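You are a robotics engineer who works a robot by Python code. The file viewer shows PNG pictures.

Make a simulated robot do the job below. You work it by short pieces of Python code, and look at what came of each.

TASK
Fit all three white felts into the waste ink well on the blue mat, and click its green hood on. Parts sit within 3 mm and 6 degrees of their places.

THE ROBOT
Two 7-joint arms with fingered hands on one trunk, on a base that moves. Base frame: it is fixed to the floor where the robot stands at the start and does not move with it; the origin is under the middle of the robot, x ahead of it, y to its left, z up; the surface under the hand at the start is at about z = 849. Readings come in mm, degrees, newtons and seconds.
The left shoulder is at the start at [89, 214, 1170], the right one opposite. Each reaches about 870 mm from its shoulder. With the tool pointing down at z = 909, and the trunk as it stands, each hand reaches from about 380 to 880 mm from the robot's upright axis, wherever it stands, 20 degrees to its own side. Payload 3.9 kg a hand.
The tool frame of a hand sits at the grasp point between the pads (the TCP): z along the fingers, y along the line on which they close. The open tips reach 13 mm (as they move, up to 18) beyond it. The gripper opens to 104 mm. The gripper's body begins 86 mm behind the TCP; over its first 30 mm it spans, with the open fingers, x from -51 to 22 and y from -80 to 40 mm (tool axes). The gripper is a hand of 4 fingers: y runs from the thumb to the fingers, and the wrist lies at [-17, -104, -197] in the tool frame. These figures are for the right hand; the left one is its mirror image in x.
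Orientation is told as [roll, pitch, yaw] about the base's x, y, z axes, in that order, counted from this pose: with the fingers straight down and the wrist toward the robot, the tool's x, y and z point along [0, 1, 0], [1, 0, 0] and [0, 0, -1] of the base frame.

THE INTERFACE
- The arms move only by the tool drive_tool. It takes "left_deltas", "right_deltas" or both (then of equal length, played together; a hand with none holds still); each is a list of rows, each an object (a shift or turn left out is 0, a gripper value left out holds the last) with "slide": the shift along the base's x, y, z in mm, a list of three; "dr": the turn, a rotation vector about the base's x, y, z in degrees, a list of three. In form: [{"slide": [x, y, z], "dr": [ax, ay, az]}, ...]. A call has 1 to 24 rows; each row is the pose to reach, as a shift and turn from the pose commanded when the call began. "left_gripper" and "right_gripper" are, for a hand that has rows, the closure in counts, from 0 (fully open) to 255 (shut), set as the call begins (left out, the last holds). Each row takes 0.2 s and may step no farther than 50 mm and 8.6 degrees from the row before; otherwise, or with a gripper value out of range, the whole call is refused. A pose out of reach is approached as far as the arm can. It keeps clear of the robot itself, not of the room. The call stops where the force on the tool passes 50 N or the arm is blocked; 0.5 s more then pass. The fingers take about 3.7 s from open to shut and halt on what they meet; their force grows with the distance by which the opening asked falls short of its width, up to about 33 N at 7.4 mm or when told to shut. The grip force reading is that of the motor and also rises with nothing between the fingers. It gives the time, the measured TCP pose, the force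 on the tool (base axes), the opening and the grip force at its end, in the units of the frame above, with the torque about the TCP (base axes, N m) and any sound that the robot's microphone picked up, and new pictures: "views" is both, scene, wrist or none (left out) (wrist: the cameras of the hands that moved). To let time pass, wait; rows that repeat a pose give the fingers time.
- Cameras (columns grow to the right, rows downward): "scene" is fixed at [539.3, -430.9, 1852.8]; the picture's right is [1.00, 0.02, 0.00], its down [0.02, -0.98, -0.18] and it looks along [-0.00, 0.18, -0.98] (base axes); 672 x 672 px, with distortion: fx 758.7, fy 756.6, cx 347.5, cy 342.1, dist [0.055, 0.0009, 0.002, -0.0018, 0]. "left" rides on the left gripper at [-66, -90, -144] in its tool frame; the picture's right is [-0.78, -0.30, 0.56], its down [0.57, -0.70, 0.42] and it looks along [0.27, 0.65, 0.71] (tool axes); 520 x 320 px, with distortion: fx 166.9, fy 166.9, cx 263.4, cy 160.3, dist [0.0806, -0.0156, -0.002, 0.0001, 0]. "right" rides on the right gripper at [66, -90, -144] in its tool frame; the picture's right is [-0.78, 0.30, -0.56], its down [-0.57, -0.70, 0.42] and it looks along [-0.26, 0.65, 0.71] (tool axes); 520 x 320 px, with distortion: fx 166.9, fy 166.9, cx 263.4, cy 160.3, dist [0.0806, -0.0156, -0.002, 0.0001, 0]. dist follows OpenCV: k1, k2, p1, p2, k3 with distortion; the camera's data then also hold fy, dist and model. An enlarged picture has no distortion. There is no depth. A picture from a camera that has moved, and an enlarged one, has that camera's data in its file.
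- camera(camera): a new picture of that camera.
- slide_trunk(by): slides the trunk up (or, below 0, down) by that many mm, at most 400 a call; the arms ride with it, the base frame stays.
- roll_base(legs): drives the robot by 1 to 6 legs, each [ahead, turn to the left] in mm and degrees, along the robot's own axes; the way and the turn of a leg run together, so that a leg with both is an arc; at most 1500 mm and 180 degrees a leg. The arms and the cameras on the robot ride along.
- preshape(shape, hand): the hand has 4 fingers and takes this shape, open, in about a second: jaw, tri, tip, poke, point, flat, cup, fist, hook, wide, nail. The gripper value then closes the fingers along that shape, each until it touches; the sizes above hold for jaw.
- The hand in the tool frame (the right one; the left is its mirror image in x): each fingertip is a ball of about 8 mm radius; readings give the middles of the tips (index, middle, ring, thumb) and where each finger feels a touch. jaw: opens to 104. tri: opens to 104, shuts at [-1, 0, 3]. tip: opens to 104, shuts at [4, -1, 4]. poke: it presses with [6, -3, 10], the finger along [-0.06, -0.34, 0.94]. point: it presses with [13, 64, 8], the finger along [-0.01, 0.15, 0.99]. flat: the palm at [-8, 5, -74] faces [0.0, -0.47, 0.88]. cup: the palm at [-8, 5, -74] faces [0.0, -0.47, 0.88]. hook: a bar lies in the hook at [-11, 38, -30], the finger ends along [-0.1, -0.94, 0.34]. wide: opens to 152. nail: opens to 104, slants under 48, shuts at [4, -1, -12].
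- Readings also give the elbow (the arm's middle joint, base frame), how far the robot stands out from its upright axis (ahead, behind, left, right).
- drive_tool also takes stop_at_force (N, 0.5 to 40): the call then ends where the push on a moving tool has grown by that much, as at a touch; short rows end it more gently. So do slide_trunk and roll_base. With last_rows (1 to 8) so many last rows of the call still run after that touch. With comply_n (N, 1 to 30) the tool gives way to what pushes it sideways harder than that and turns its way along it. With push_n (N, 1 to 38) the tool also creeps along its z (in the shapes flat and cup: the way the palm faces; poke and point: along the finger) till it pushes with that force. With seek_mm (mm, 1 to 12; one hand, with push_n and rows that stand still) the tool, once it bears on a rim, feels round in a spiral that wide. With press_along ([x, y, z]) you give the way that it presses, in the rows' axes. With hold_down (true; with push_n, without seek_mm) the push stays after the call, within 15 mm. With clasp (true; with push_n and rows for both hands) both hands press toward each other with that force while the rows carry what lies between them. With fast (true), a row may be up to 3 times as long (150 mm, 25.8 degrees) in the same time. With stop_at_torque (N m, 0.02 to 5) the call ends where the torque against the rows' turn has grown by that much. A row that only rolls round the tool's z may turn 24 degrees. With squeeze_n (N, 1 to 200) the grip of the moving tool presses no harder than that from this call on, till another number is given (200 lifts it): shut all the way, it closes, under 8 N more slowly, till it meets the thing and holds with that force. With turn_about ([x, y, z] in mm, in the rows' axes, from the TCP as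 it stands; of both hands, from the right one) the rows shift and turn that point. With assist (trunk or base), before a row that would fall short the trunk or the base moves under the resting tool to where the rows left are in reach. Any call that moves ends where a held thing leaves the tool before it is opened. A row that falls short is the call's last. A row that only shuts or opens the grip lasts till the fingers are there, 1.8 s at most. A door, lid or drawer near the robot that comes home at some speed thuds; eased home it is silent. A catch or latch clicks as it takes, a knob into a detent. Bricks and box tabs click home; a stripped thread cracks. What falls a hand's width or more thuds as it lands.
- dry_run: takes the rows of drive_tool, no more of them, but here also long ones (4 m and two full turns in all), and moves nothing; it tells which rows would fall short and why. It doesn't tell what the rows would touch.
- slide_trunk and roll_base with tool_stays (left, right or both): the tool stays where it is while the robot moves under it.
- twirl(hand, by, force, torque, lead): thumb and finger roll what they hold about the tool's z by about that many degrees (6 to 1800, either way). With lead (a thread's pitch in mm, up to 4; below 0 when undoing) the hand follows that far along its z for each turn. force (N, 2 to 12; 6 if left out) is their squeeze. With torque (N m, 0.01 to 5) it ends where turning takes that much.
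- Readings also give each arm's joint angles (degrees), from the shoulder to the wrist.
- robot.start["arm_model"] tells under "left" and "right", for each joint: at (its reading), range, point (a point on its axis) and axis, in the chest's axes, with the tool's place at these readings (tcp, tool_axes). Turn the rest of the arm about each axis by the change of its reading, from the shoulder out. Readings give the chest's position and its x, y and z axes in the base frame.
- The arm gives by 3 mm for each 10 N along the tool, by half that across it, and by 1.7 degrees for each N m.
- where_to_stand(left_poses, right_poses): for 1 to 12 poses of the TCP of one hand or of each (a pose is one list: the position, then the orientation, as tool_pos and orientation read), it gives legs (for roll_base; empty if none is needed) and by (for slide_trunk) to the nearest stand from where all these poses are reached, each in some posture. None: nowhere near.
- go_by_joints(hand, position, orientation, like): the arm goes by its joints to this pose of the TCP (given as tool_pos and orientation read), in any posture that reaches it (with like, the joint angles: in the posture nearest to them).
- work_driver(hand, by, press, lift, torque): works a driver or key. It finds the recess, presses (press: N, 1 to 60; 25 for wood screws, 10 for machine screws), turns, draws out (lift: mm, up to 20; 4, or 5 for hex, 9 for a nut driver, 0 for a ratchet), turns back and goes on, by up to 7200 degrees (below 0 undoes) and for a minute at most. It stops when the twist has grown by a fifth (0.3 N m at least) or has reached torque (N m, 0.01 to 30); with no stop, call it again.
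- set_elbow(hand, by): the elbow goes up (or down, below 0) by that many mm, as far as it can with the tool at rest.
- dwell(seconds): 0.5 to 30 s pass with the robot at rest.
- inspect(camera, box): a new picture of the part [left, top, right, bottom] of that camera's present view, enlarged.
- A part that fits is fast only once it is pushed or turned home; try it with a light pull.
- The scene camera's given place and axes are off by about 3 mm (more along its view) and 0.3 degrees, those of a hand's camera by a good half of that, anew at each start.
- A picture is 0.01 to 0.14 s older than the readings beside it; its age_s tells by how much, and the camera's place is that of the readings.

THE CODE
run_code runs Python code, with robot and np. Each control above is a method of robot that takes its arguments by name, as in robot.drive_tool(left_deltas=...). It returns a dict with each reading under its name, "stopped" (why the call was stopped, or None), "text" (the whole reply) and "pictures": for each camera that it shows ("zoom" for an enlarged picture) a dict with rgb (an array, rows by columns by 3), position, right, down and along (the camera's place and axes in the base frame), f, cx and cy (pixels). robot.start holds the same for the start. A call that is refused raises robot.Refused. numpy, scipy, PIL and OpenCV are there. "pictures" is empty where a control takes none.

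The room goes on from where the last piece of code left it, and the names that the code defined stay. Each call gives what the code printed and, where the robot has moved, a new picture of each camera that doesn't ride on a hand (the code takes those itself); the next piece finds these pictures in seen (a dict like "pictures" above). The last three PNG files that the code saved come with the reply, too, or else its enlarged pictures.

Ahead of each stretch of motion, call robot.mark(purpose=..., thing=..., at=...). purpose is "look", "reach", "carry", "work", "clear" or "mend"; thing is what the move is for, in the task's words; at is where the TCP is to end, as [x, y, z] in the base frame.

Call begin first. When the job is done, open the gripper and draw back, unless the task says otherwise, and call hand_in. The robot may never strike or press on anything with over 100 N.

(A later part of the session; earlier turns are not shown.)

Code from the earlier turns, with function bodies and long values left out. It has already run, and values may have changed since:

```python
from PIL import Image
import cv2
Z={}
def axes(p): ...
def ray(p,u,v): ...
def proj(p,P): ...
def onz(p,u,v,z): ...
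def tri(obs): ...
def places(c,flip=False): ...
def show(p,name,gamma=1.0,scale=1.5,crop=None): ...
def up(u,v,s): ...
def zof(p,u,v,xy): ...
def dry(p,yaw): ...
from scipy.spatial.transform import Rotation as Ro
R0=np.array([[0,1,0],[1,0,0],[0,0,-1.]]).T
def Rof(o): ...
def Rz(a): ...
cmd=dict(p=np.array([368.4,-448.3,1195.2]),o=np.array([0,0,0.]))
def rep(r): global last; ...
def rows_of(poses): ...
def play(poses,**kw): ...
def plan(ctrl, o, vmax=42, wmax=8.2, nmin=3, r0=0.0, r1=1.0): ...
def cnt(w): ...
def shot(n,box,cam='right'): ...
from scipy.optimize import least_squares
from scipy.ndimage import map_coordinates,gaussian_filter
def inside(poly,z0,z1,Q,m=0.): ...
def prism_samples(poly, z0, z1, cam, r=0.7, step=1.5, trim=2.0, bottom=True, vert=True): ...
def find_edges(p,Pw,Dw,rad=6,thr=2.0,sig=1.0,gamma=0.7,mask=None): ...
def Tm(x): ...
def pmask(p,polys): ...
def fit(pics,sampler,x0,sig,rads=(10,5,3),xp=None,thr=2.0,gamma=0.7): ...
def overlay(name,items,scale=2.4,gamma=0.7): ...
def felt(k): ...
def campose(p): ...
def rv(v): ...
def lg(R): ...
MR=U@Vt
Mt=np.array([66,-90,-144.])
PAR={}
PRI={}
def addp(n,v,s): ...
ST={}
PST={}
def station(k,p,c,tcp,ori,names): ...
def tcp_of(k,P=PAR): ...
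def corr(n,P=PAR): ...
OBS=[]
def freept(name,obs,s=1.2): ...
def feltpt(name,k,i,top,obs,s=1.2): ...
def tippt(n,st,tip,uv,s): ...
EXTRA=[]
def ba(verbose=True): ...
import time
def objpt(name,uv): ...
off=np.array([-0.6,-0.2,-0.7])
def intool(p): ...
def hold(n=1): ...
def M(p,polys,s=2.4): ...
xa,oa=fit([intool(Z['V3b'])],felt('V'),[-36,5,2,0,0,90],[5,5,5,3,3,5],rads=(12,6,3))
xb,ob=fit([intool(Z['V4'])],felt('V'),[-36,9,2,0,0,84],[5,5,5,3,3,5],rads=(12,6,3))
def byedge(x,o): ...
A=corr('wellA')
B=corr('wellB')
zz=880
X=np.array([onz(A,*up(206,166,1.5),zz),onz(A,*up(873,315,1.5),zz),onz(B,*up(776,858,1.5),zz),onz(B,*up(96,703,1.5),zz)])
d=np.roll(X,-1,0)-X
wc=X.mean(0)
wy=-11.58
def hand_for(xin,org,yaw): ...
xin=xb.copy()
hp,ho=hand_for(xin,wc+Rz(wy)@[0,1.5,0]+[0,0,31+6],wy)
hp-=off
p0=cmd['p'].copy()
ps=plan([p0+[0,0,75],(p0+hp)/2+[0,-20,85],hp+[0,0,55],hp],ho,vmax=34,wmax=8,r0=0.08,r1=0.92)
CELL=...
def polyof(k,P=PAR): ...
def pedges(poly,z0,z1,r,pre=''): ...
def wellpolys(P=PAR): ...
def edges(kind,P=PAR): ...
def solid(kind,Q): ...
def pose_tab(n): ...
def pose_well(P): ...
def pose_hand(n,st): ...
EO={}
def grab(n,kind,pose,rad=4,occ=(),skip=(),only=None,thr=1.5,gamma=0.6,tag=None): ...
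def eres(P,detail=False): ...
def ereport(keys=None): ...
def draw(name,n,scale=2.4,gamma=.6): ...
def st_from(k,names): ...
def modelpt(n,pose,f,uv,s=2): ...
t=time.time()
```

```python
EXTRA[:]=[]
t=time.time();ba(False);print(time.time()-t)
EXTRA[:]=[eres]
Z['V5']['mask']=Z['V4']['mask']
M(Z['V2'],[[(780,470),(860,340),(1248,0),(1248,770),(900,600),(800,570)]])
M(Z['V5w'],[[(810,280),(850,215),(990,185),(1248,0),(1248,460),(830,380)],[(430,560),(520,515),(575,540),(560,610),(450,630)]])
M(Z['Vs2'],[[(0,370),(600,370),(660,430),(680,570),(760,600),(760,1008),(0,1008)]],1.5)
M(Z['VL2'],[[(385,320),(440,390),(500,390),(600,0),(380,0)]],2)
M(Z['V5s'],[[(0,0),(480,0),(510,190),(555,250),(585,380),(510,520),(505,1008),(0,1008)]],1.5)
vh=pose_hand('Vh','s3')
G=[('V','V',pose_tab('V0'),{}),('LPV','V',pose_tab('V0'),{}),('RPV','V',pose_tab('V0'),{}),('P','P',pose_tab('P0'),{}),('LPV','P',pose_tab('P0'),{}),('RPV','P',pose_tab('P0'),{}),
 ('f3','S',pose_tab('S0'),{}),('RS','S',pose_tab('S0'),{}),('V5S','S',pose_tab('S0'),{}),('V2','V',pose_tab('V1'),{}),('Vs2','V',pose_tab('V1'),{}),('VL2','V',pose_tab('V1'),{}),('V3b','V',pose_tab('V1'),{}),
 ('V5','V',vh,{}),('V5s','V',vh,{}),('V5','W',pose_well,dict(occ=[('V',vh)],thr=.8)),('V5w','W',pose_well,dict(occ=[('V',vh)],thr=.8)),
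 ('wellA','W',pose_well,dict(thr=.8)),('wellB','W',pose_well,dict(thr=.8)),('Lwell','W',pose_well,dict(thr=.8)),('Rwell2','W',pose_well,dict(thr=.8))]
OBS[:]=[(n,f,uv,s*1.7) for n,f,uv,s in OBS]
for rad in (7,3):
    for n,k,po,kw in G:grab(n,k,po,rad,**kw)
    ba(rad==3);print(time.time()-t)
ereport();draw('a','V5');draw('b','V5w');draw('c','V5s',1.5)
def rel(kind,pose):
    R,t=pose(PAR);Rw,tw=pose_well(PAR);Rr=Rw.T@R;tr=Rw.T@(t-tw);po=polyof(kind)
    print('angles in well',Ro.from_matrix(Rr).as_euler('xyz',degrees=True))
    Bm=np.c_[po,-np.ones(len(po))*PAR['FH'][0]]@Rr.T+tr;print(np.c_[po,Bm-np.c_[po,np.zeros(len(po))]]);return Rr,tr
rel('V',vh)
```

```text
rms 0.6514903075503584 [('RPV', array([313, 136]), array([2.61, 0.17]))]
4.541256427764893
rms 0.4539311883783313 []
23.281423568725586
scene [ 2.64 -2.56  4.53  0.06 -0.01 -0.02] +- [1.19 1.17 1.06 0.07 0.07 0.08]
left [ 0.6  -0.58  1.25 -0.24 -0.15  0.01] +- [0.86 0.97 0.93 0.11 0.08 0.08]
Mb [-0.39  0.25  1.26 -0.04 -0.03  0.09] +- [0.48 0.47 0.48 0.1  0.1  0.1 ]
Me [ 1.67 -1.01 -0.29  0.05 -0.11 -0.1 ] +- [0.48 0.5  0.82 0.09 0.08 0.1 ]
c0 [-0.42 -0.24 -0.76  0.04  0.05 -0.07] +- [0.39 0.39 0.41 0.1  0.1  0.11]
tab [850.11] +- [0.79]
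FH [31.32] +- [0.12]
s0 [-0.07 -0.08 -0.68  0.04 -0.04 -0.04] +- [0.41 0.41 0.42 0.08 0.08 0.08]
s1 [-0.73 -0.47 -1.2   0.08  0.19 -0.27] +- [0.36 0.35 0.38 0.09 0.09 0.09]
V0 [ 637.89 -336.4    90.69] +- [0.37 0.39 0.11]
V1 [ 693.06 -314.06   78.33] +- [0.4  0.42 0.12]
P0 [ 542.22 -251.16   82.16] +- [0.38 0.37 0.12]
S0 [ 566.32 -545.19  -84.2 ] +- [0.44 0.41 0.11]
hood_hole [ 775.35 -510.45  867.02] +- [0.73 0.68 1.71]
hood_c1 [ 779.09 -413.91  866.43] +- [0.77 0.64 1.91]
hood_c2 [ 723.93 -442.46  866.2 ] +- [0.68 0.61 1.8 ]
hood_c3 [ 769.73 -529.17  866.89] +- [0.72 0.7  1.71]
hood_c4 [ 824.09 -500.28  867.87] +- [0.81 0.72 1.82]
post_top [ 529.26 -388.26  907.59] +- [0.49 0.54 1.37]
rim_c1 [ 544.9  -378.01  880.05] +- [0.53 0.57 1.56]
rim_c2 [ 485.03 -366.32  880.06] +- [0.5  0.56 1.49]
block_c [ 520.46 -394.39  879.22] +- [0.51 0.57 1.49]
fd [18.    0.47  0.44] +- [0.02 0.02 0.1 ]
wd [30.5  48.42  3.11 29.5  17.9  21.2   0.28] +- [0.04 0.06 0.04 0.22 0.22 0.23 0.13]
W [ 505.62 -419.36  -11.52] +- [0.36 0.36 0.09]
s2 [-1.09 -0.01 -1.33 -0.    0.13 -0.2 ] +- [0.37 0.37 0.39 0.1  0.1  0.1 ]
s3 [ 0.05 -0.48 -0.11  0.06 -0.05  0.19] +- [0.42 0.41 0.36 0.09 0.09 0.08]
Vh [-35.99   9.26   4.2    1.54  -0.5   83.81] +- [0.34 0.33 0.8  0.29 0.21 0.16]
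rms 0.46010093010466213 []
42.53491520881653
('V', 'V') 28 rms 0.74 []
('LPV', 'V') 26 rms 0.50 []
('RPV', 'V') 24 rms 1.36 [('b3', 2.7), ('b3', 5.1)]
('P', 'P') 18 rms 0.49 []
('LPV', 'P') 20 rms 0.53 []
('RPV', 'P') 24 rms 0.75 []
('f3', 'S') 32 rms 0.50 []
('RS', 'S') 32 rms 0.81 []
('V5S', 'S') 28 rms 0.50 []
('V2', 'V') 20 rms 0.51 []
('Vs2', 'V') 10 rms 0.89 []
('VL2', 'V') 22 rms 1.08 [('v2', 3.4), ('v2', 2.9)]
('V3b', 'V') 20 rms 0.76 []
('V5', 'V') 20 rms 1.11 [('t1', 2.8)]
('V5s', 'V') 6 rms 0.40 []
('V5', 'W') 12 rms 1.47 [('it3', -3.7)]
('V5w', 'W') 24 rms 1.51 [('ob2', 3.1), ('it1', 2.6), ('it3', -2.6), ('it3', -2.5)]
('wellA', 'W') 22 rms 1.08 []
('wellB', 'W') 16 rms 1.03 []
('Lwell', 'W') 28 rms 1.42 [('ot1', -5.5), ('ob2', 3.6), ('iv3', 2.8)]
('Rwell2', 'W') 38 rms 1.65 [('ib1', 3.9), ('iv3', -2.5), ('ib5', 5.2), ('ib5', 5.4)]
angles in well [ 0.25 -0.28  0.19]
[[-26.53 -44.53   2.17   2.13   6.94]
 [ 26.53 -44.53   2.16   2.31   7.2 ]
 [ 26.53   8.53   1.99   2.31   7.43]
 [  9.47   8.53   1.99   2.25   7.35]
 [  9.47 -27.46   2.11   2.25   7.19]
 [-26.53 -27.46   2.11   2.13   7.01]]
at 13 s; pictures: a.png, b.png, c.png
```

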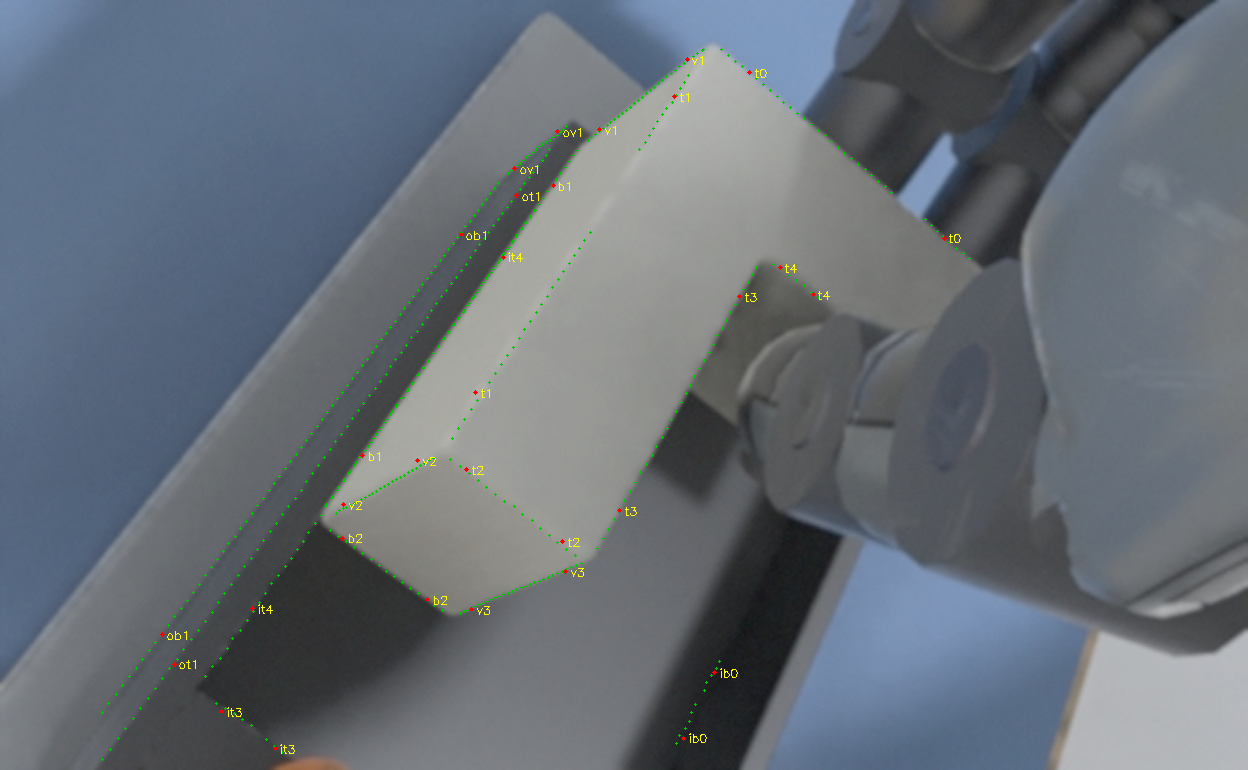

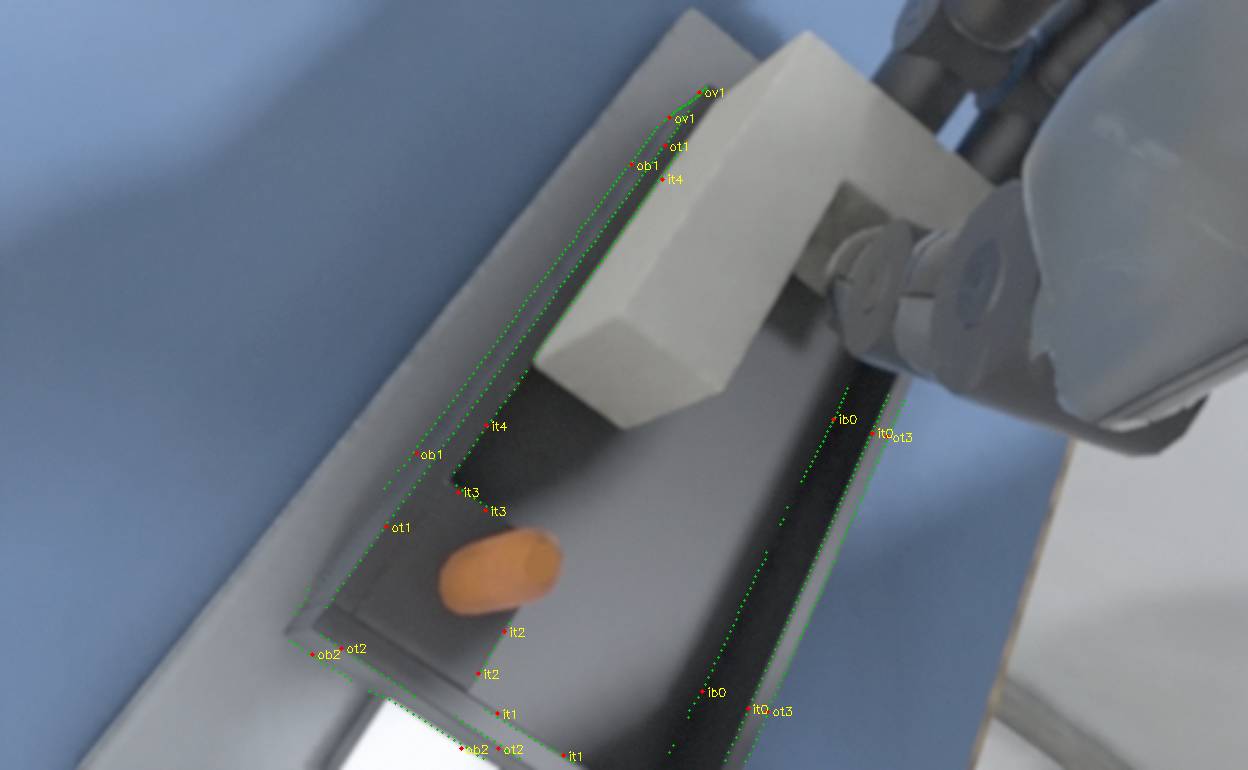

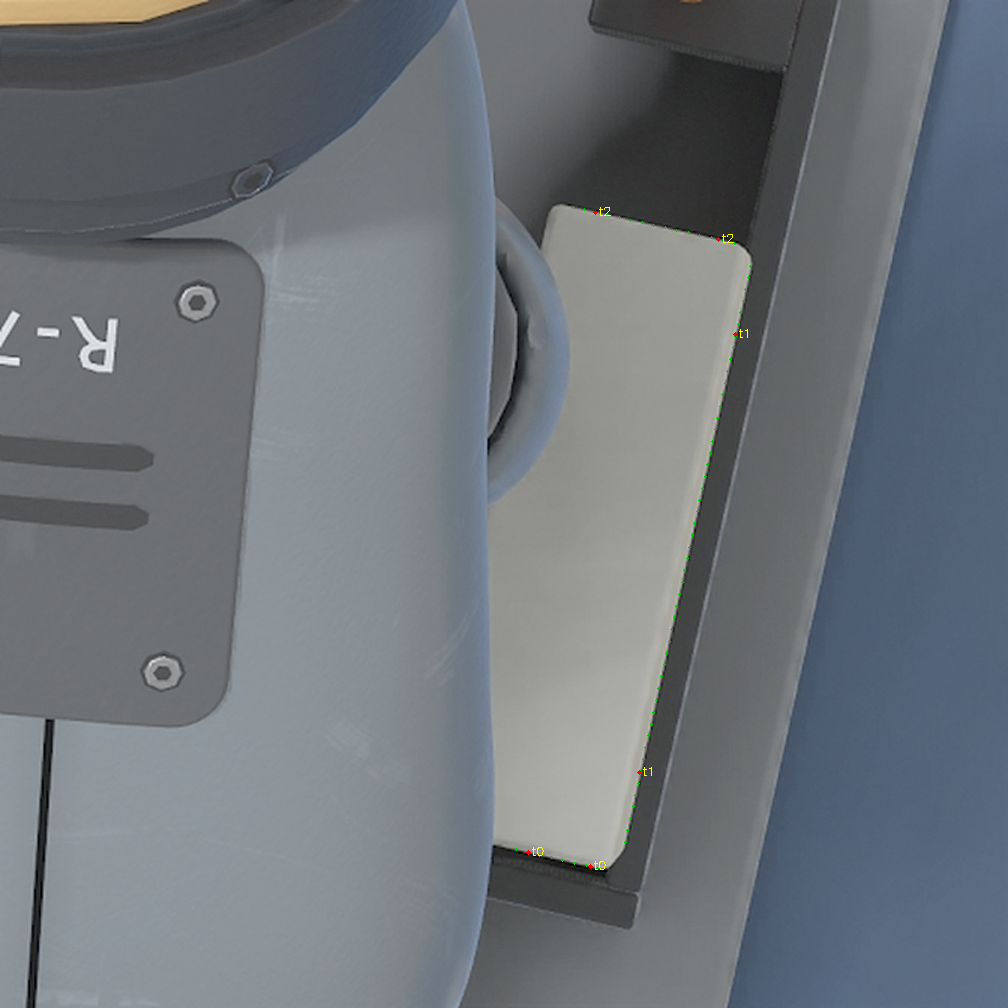

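```python
Rw=Rz(PAR['W'][2])
base=(cmd['p'].copy(),cmd['o'].copy())
def wrows(l,do=[0,0,0]): return [(base[0]+Rw@np.array(d,float),base[1]+np.array(do)) for d in l]
r=play(wrows([(-1.2,-0.9,-1.5),(-2.1,-1.6,-4),(-2.1,-1.6,-5.5)],[-0.15,0.2,-0.2]),stop_at_force=3)
shot('V6',[170,165,300,245]);shot('V6s',[290,445,360,515],'scene');PST['V6s']='scene'
def shift(a,b,box):
    x0,y0,x1,y1=box;f=lambda p:gaussian_filter((p['rgb']/255.).mean(2)**.6,1).astype(np.float32)
    Wm=np.array([[1,0,x0],[0,1,y0]],np.float32)
    m=cv2.matchTemplate(f(Z[b]),f(Z[a])[y0:y1,x0:x1],cv2.TM_CCOEFF_NORMED);l=cv2.minMaxLoc(m);return np.array(l[3])-[x0,y0],l[1]
q=corr('V6s');M(q,[[(0,0),(480,0),(510,190),(555,250),(585,380),(510,520),(505,1008),(0,1008)]],1.5)
R,t=vh(PAR);x0=np.r_[t+Rw@[-2.1,-1.6,-5.5],0,0,PAR['W'][2]]
x,o=fit([q],lambda c:prism_samples(polyof('V'),-31.3,0,c,r=.44,bottom=False,vert=False),x0,[3,3,.1,.05,.05,1],rads=(10,5,3))
print(Rw.T@(x[:3]-pose_well(PAR)[1]),x[5]-PAR['W'][2]);overlay('a',[(x,o[0])],1.5,.55);show(Z['V6'],'b',.6,2.4)
```

```text
t 13.7 stopped None cmd [ 492.96 -453.45  909.44] [ -0.54  -1.13 -95.53]
   right_tool_pos: [491.7, -453.4, 909.3]
   right_orientation: [-0.8, -1.4, -95.6]
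   right_wrist_force: [0.2, -0.3, -0.9]
   right_torque: [0.0, 0.0, 0.02]
   right_width: 12.3
   right_grip_force: 12.5
   right_shape: tri
   right_fingertips: [[7.3, 13.7, 3.6], [-11.0, 10.5, 3.5], [-29.3, -4.2, -64.5], [1.4, -16.2, 3.6]]
   right_touch: [[9.1, 9.5, 4.0], [-9.6, 6.7, 3.9], -, [-0.5, -9.8, 2.4]]
   right_joint angles: [31.9, 82.8, -40.1, 116.3, 55.0, -110.5, 131.8]
   right_elbow: [173.6, -500.3, 1121.0]
   right joints allow a turn about the tool's z of: [40.0, -90.0]
   trunk travel left (down, up): [-595.0, 345.0]
   chest position: [-0.0, -1.1, 1141.7]
fit [ 506.38 -418.98  912.69   -0.     -0.    -13.14] sd [0.04 0.04 0.1  0.05 0.05 0.09] n 45 med 0.03
[ 0.66  0.52 33.08] -1.6204640534779706
at 14 s; pictures: scene, a.png, b.png
```

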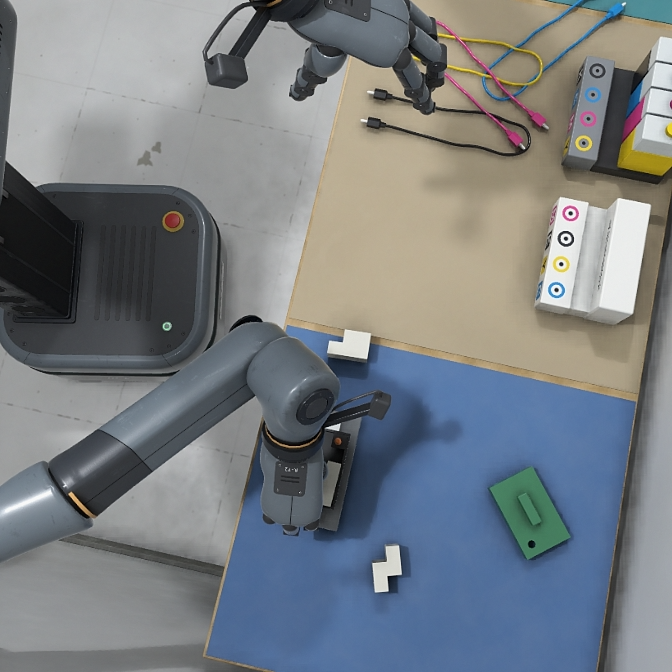

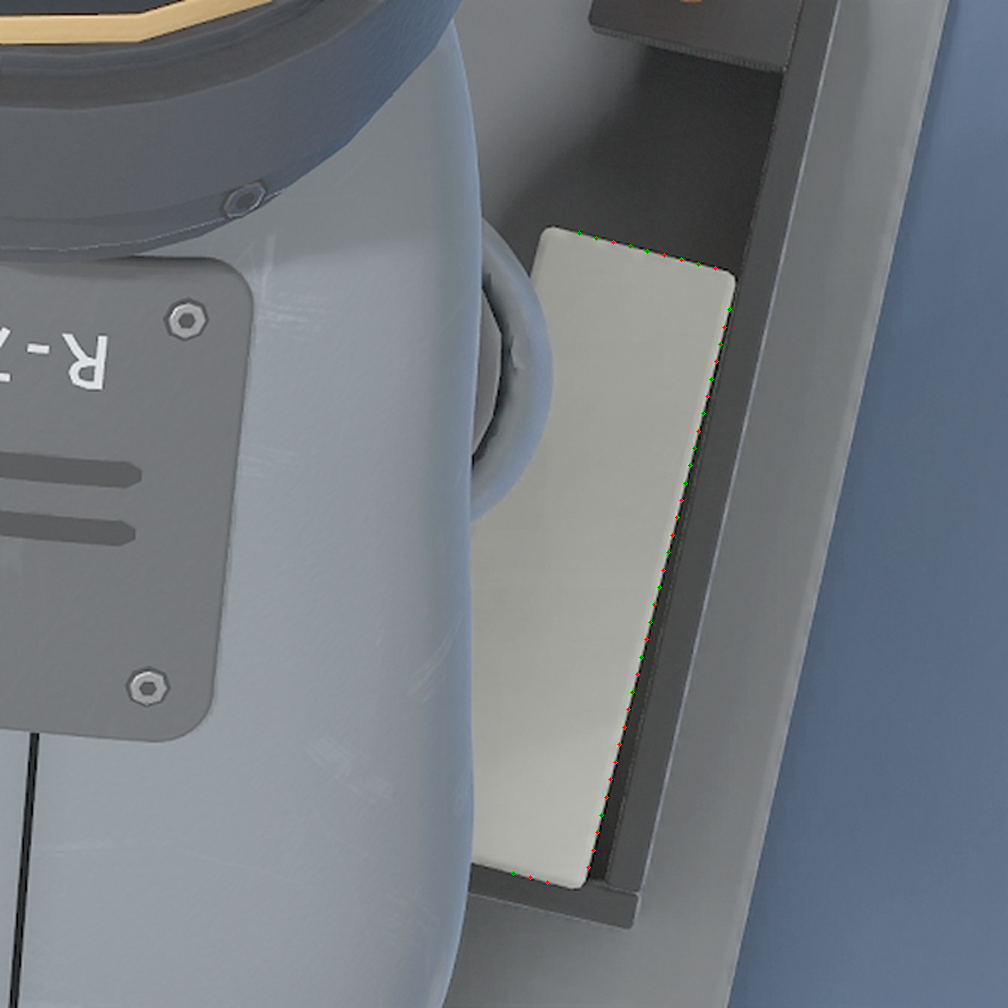

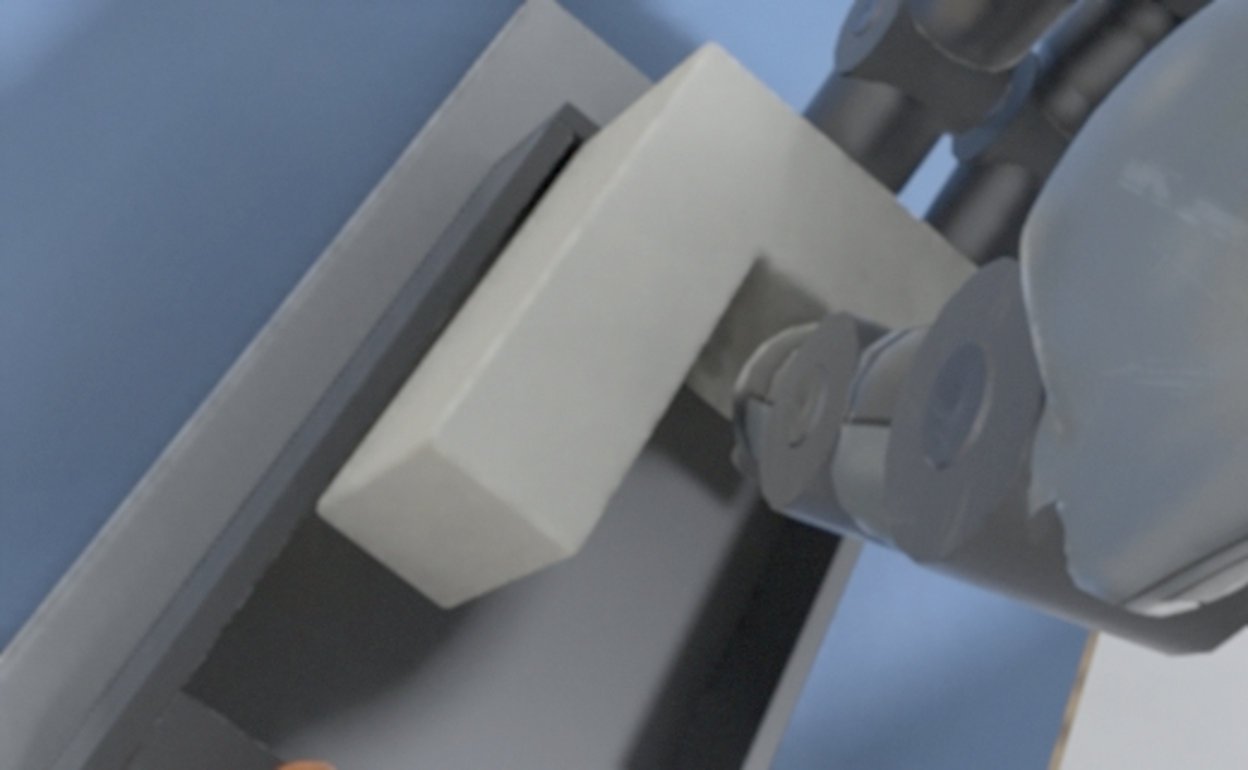

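```python
def st_res(k,P):
    s=ST[k];R,t=tcp_of(k,P)
    return [(P[k]-P['c0'])/[.8,.8,.8,.25,.25,.25],(t-s['r'][0])/.7,lg(R@Rof(s['r'][1]).T)/.15,(t+R@(Mt+P['Mb'][:3])-s['cam'][1])/.7,lg(R@rv(P['Mb'][3:])@MR@s['cam'][0].T)/.15]
def local(ks,G,rads=(9,5,3)):
    global EO
    allEO=EO;EO={}
    try:
        ix=np.cumsum([0]+[len(PAR[k]) for k in ks])
        def un(x): return {**PAR,**{k:x[a:b] for k,a,b in zip(ks,ix,ix[1:])}}
        for rad in rads:
            for n,k,po,kw in G:grab(n,k,po,rad,**kw)
            def res(x):
                P=un(x);e=np.concatenate(list(eres(P,True).values()));c=max(2,rad*.8);r=[e/(1+e*e/c/c)**.35]
                for k in ks:
                    r.append((P[k]-PRI[k][0])/PRI[k][1])
                    if k in ST:r+=st_res(k,P)
                return np.concatenate(r)
            so=least_squares(res,np.concatenate([PAR[k] for k in ks]),max_nfev=25);PAR.update(un(so.x))
        sd=un(np.sqrt(np.diag(np.linalg.inv(so.jac.T@so.jac))))
        for k in ks:print(k,PAR[k],'+-',sd[k])
        ereport()
    finally:
        allEO.update(EO);EO=allEO
shot('V6w',[120,165,310,282])
st_from('s4',['V6','V6w']);addp('Vh2',PAR['Vh']+[0,.8,0,0,0,-1.3],[5]*6);vh2=pose_hand('Vh2','s4')
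Z['V6']['mask']=Z['V5']['mask'];Z['V6w']['mask']=Z['V5w']['mask'];Z['V6s']['mask']=Z['V5s']['mask']
local(['s4','Vh2'],[('V6','V',vh2,{}),('V6s','V',vh2,{}),('V6','W',pose_well,dict(occ=[('V',vh2)],thr=.8,skip=['it4'])),('V6w','W',pose_well,dict(occ=[('V',vh2)],thr=.8,skip=['it4']))],rads=(5,4,3))
rel('V',vh2);draw('a','V6');draw('b','V6w')
```

```text
s4 [-0.28 -0.45 -0.19 -0.17  0.23 -0.08] +- [0.08 0.08 0.23 0.08 0.08 0.06]
Vh2 [-35.99  10.14   3.37   0.72   0.11  82.66] +- [0.1  0.09 0.26 0.28 0.2  0.12]
('V6', 'V') 20 rms 1.08 [('t1', 2.5)]
('V6s', 'V') 6 rms 0.59 []
('V6', 'W') 10 rms 1.73 [('ib0', -2.7), ('it3', -2.6), ('it3', -2.8)]
('V6w', 'W') 22 rms 1.57 [('ib0', -3.9), ('it1', 2.9)]
angles in well [-0.69  0.69 -1.45]
[[-26.53 -44.53  -0.86   0.8    1.6 ]
 [ 26.53 -44.53  -0.89  -0.54   0.96]
 [ 26.53   8.53   0.45  -0.56   0.32]
 [  9.47   8.53   0.45  -0.13   0.53]
 [  9.47 -27.46  -0.45  -0.11   0.96]
 [-26.53 -27.46  -0.44   0.79   1.39]]
at 14 s; pictures: a.png, b.png
```

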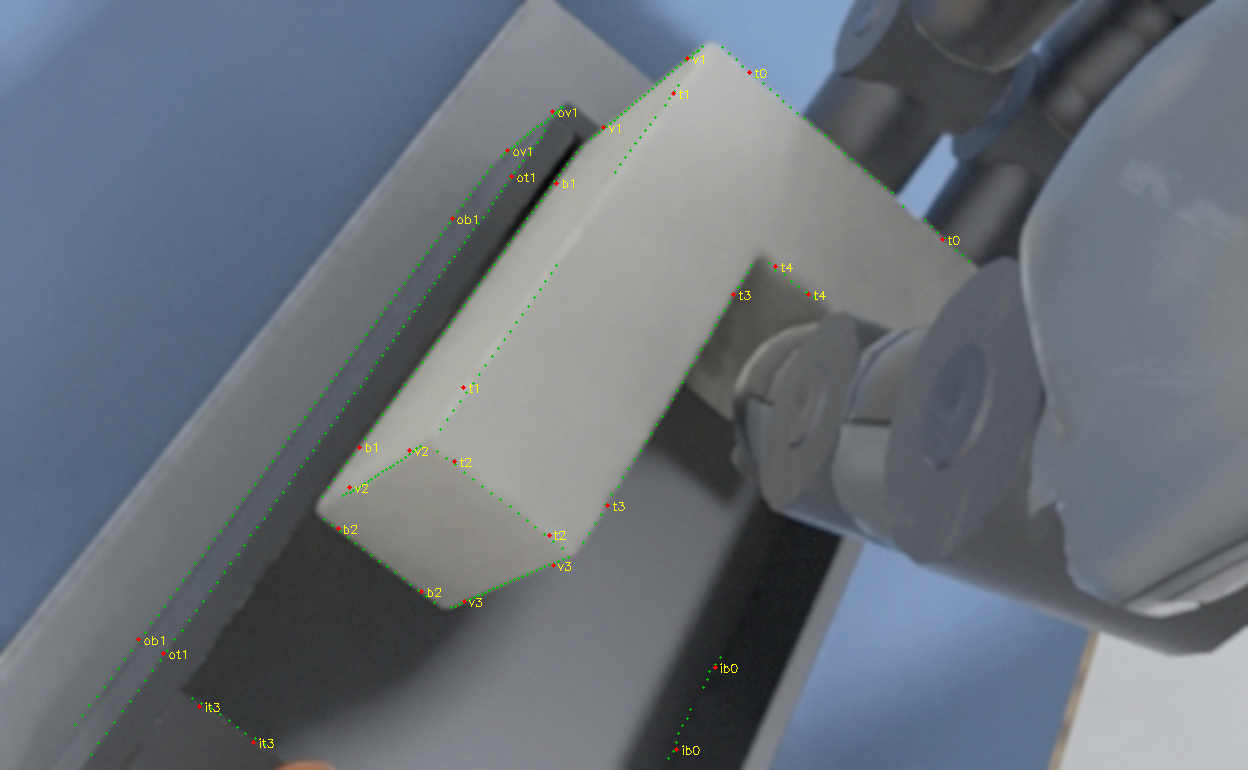

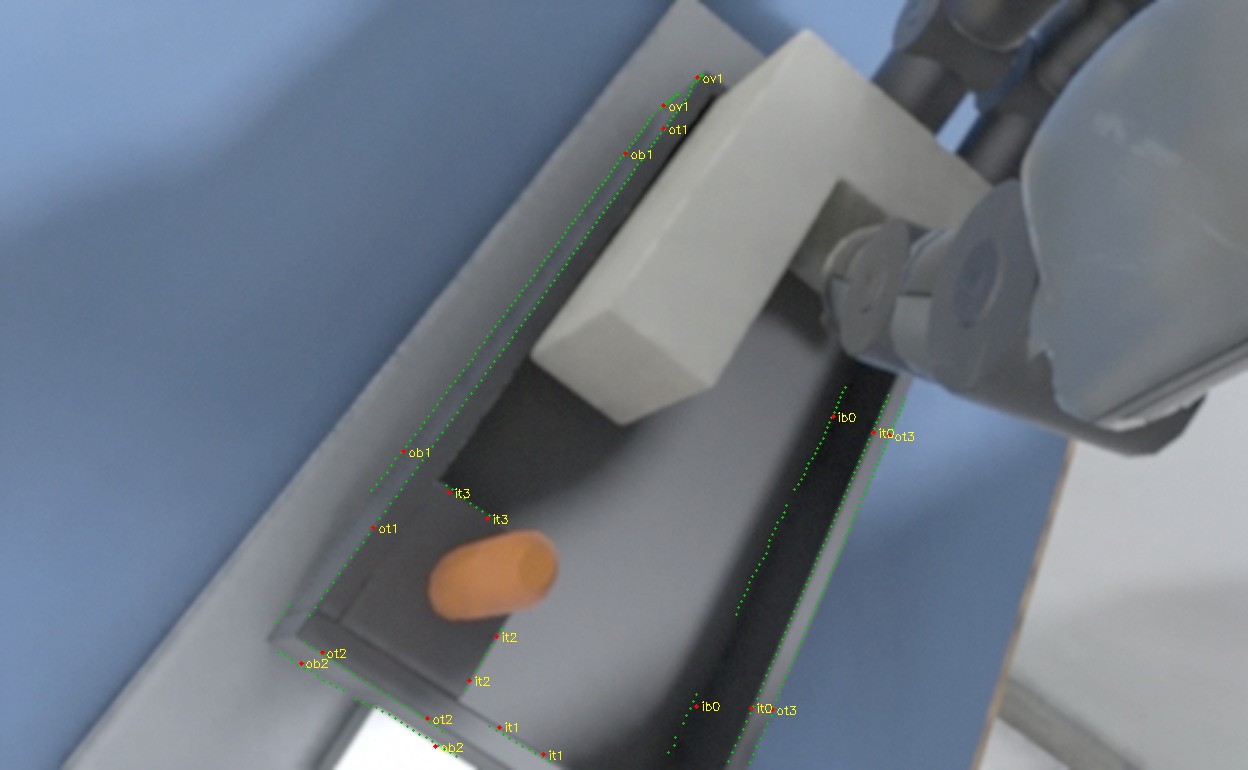

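```python
def goal(pose,st,d,H=None,frac=1.0,yaw=0):
    # commanded pose that sets the part's underside at offset d (well axes, z from the rim), square
    H=PAR['FH'][0] if H is None else H
    R,t=pose(PAR);Rw,tw=pose_well(PAR);Rt,tt=tcp_of(st);c=ST[st]['c']
    dR=Rw@Rz(yaw)@R.T;tg=tw+Rw@np.array(d,float)+[0,0,H]
    new=tg+dR@(tt-t)
    return c[0]+new-tt,(Ro.from_matrix(dR)*Ro.from_euler('xyz',c[1],degrees=True)).as_euler('xyz',degrees=True)
ps=[goal(vh2,'s4',d) for d in [(0,.5,1.0),(0,.5,0),(0,.5,-2),(0,.4,-4.5),(0.1,.2,-7.5),(.2,0,-10.5),(.3,-.2,-13),(.3,-.3,-15),(.3,-.3,-16.5),(.3,-.3,-17.5),(.3,-.3,-18.3)]]
print(ps[0],ps[-1])
robot.mark(purpose='carry',thing='white felt (V-shaped)',at=ps[-1][0].tolist())
r=play(ps,stop_at_force=3)
show(shot('V7',[170,165,300,245]),'a',.6,2.4);show(shot('V7s',[290,445,360,515],'scene'),'b',.6,1.5);PST['V7s']='scene';shot('V7w',[120,165,310,282]);
```

```text
(array([ 493.27, -453.62,  909.19]), array([  0.23,  -0.53, -94.1 ])) (array([ 493.4 , -454.46,  889.89]), array([  0.23,  -0.53, -94.1 ]))
t 16.3 stopped stopped in row 11 (right hand): the force on the tool changed by as much as was asked; the commanded pose now lies on the row's line, as far along as the tool got cmd [ 493.7 -455.3  893.3] [  0.3  -0.4 -94. ]
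   right_tool_pos: [493.7, -455.3, 893.3]
   right_orientation: [0.3, -0.4, -94.0]
   right_wrist_force: [-0.7, 0.4, 0.7]
   right_torque: [-0.03, 0.0, -0.02]
   right_width: 12.8
   right_grip_force: 11.5
   right_shape: tri
   right_fingertips: [[7.6, 13.5, 3.1], [-11.0, 10.5, 3.5], [-29.3, -4.2, -64.5], [1.4, -16.2, 3.6]]
   right_touch: [[8.7, 8.5, 3.4], [-11.1, 5.7, 4.7], -, [-0.1, -10.1, 2.4]]
   right_joint angles: [29.3, 83.3, -40.2, 116.7, 53.3, -106.5, 131.7]
   right_elbow: [165.2, -498.3, 1116.1]
   right joints allow a turn about the tool's z of: [40.0, -90.0]
   trunk travel left (down, up): [-595.0, 345.0]
   chest position: [-0.2, -0.9, 1141.7]
   stopped in row 11 (right hand): the force on the tool changed by as much as was asked; the commanded pose now lies on the row's line, as far along as the tool got
at 16 s; pictures: scene, a.png, b.png
```

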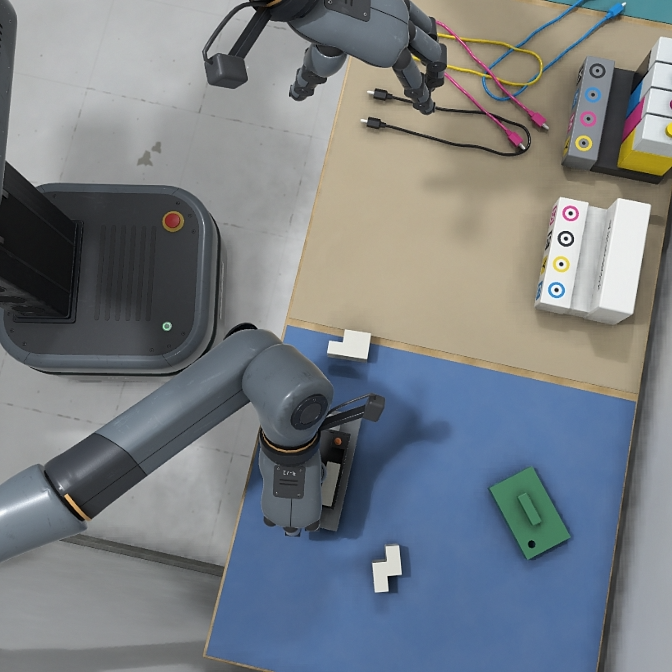

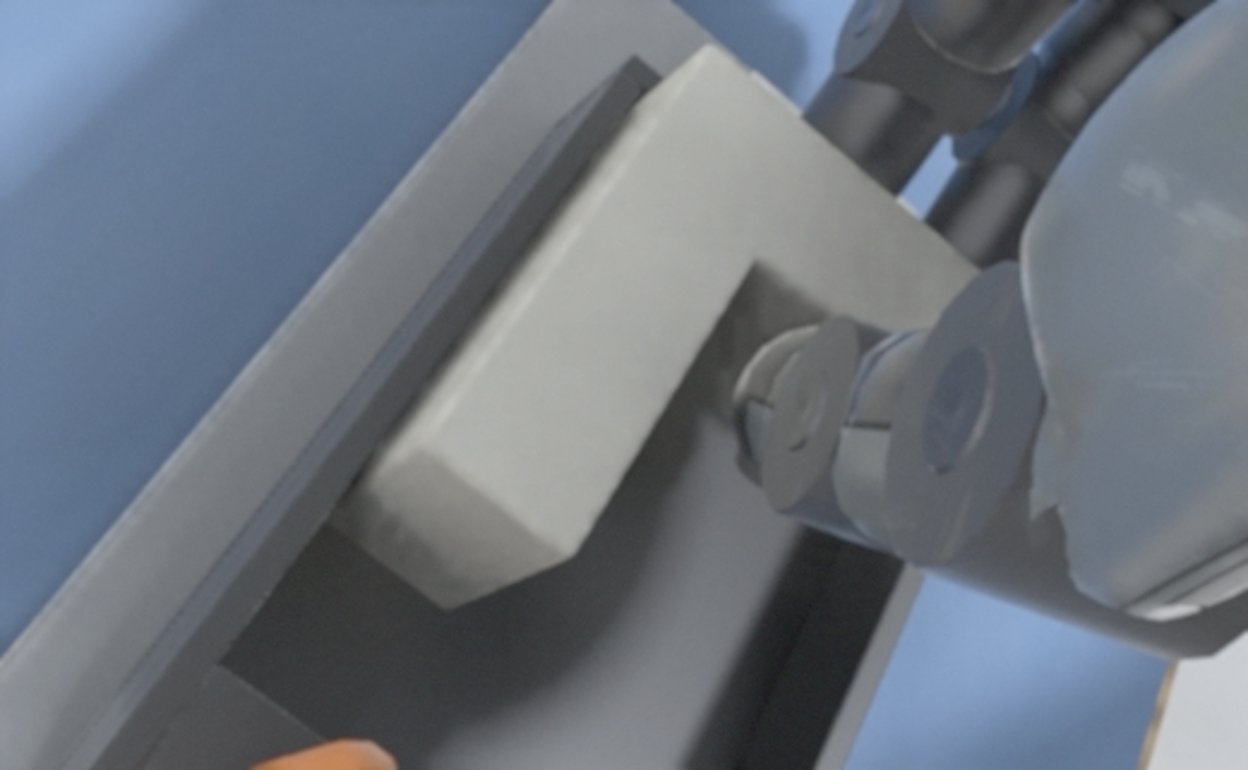

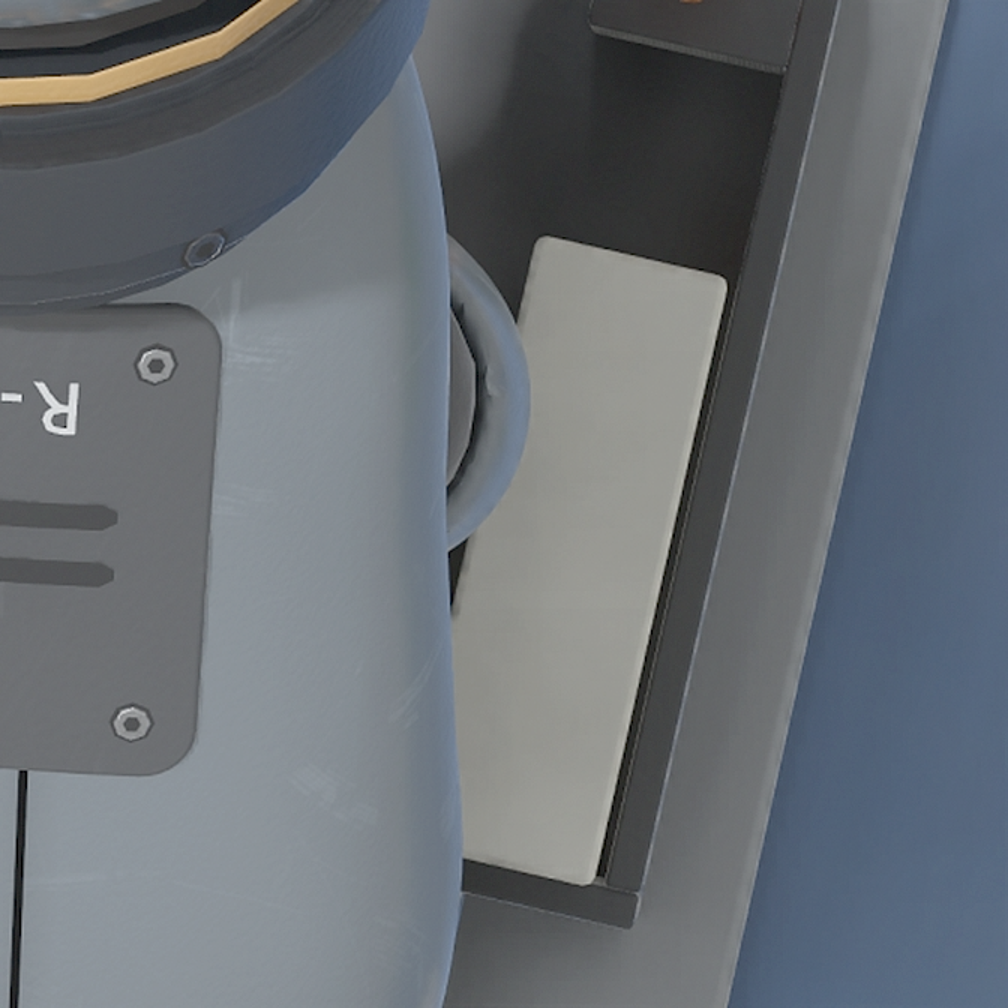

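```python
cmd['p']=np.array([493.4,-454.46,893.3]);cmd['o']=ps[-1][1].copy()
p0=cmd['p'].copy()
robot.mark(purpose='clear',thing='white felt (V-shaped)',at=p0.tolist())
r=play(hold(1),right_gripper=cnt(27))
off=np.array([-0.5,-0.3,-0.7])
gp=np.r_[objpt('S0',[-5.5,27.2]),PAR['tab'][0]+PAR['FH'][0]-1.0]-off;gy=PAR['S0'][2]+90+0.1
print(gp,gy)
ps=plan([p0+[0,0,60],p0+[10,-10,70],gp+[0,0,90],gp+[0,0,26]],[0,0,gy],vmax=30,wmax=8.4,r0=0.2,r1=1)
for p,o in ps:print(p,o)
t=robot.dry_run(right_deltas=rows_of(ps))['text'];print(t)
if t.startswith('every'):
    robot.mark(purpose='reach',thing='white felt (S-shaped)',at=gp.tolist())
    r=play(ps,right_gripper=cnt(50))
    show(shot('S1',[180,165,300,239]),'a',.7,2.4);show(shot('S1s',[263,410,375,522],'scene'),'b',.6,1.5);PST['S1s']='scene'
```

```text
t 17.7 stopped None cmd [ 493.4  -454.46  893.3 ] [  0.23  -0.53 -94.1 ]
   right_tool_pos: [493.7, -455.4, 892.9]
   right_orientation: [0.4, -0.4, -94.1]
   right_wrist_force: [0.0, -0.4, 0.4]
   right_mean force: [0.01, 0.07, 0.57]
   right_torque: [0.0, -0.01, 0.08]
   right_width: 26.1
   right_grip_force: 0.0
   right_shape: tri
   right_fingertips: [[9.4, 22.0, 4.0], [-10.9, 21.0, 3.2], [-29.9, -7.1, -55.2], [1.4, -22.2, 3.4]]
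   right_joint angles: [29.2, 83.3, -40.2, 116.7, 53.2, -106.4, 131.7]
   right_elbow: [165.2, -498.3, 1116.1]
   right joints allow a turn about the tool's z of: [40.0, -90.0]
   trunk travel left (down, up): [-595.0, 345.0]
   chest position: [-0.1, -1.1, 1141.7]
[ 593.33 -536.67  881.12] 5.902844510405606
[ 493.4  -454.46  894.91] [  0.23  -0.53 -94.1 ]
[ 493.45 -454.51  899.74] [  0.23  -0.53 -94.1 ]
[ 493.73 -454.77  907.79] [  0.23  -0.53 -94.1 ]
[ 494.83 -455.76  918.96] [  0.23  -0.53 -93.18]
[ 498.4  -458.88  932.6 ] [  0.21  -0.5  -87.55]
[ 506.6  -465.83  944.81] [  0.2   -0.46 -79.19]
[ 517.9  -475.25  951.97] [  0.18  -0.41 -70.84]
[ 530.31 -485.49  955.15] [  0.16  -0.37 -62.48]
[ 543.   -495.89  955.5 ] [  0.14  -0.32 -54.13]
[ 555.63 -506.18  953.43] [  0.12  -0.28 -45.77]
[ 567.85 -516.1   948.83] [  0.1   -0.23 -37.41]
[ 579.1  -525.2   941.16] [  0.08  -0.19 -29.06]
[ 587.23 -531.76  931.19] [  0.06  -0.14 -20.7 ]
[ 591.43 -535.14  921.34] [  0.04  -0.1  -12.35]
[ 592.97 -536.38  913.54] [ 0.02 -0.05 -3.99]
[ 593.3  -536.65  908.73] [ 0.01 -0.01  3.34]
[ 593.33 -536.67  907.12] [0.  0.  5.9]
every row is in reach
right fingertips at the last pose, as now bent (base frame): [[612.0, -526.0, 902.0], [614.0, -546.0, 902.0], [589.0, -567.0, 961.0], [570.0, -538.0, 903.0]]
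t 21.6 stopped None cmd [ 593.33 -536.67  907.12] [0.  0.  5.9]
   right_tool_pos: [593.0, -537.6, 905.8]
   right_orientation: [0.3, 0.0, 6.0]
   right_wrist_force: [-0.4, -0.6, 0.3]
   right_torque: [0.02, 0.02, 0.04]
   right_width: 48.0
   right_grip_force: 0.0
   right_shape: tri
   right_fingertips: [[10.6, 31.9, 3.9], [-10.5, 33.2, 4.2], [-30.3, -7.0, -53.5], [-0.8, -33.1, 3.0]]
   right_joint angles: [25.0, 89.0, -31.2, 87.7, 91.9, -45.6, -1.2]
   right_elbow: [148.9, -505.6, 1145.5]
   right joints allow a turn about the tool's z of: [150.0, -60.0]
   trunk travel left (down, up): [-595.0, 345.0]
   chest position: [-0.6, -0.4, 1145.4]
at 22 s; pictures: scene, a.png, b.png
```

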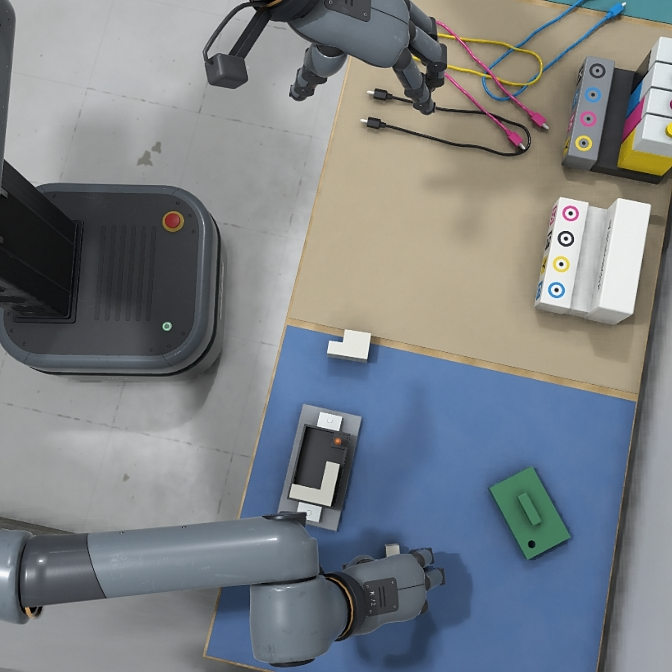

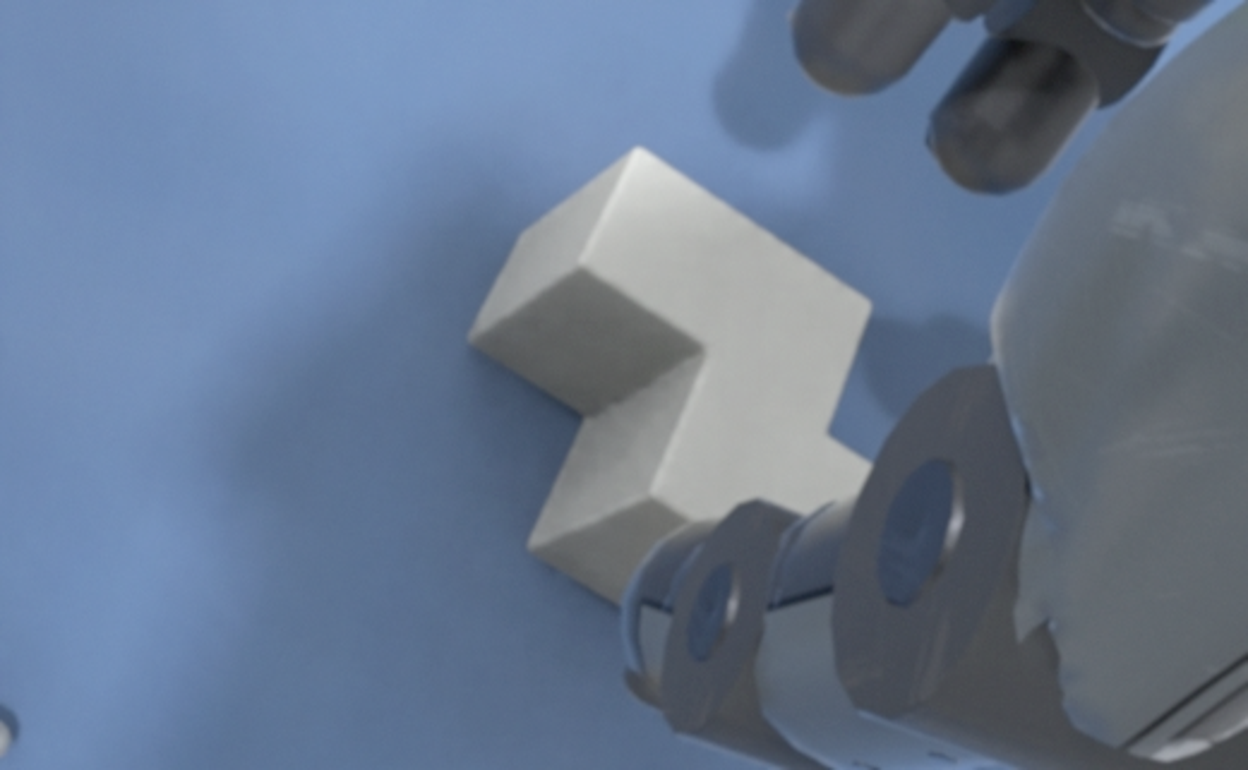

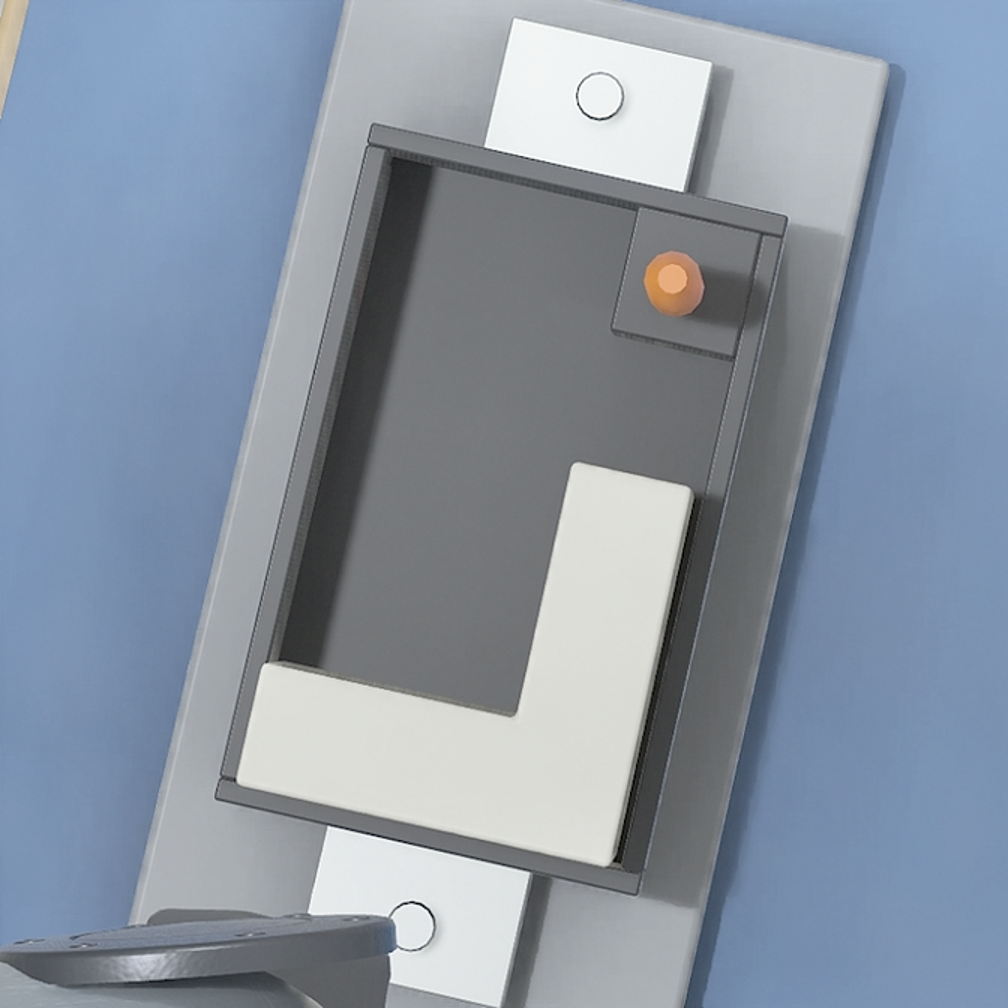

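```python
def pose_in(n):
    def f(P):
        R,t=pose_well(P);Ri,ti=Tm(P[n]);return R@Ri,t+R@(ti+[0,0,P['FH'][0]-P['wd'][4]])
    return f
addp('Vw',[0]*6,[3,3,.1,.05,.05,3])
local(['Vw'],[('S1s','V',pose_in('Vw'),dict(only=['t0','t1','t2','t3','t4','t5']))],rads=(7,3))
st_from('s5',['S1']);M(Z['S1'],[[(600,600),(660,510),(760,485),(860,470),(1000,300),(1248,300),(1248,770),(600,770)]])
local(['s5'],[('S1','S',pose_tab('S0'),{})])
R,t=tcp_of('s5');Ro_,to=pose_tab('S0')(PAR);print('tcp in S',Ro_.T@(t-to))
```

```text
Vw [-0.89 -0.46  0.   -0.    0.    0.25] +- [0.08 0.06 0.1  0.05 0.05 0.14]
('S1s', 'V') 12 rms 1.69 [('t1', -4.2), ('t1', -3.9)]
s5 [-0.32 -0.74 -0.91  0.25 -0.02  0.08] +- [0.17 0.11 0.27 0.08 0.08 0.09]
('S1', 'S') 24 rms 0.76 []
tcp in S [-5.04 27.33 24.79]
at 22 s; pictures: none, as the robot has not moved
```

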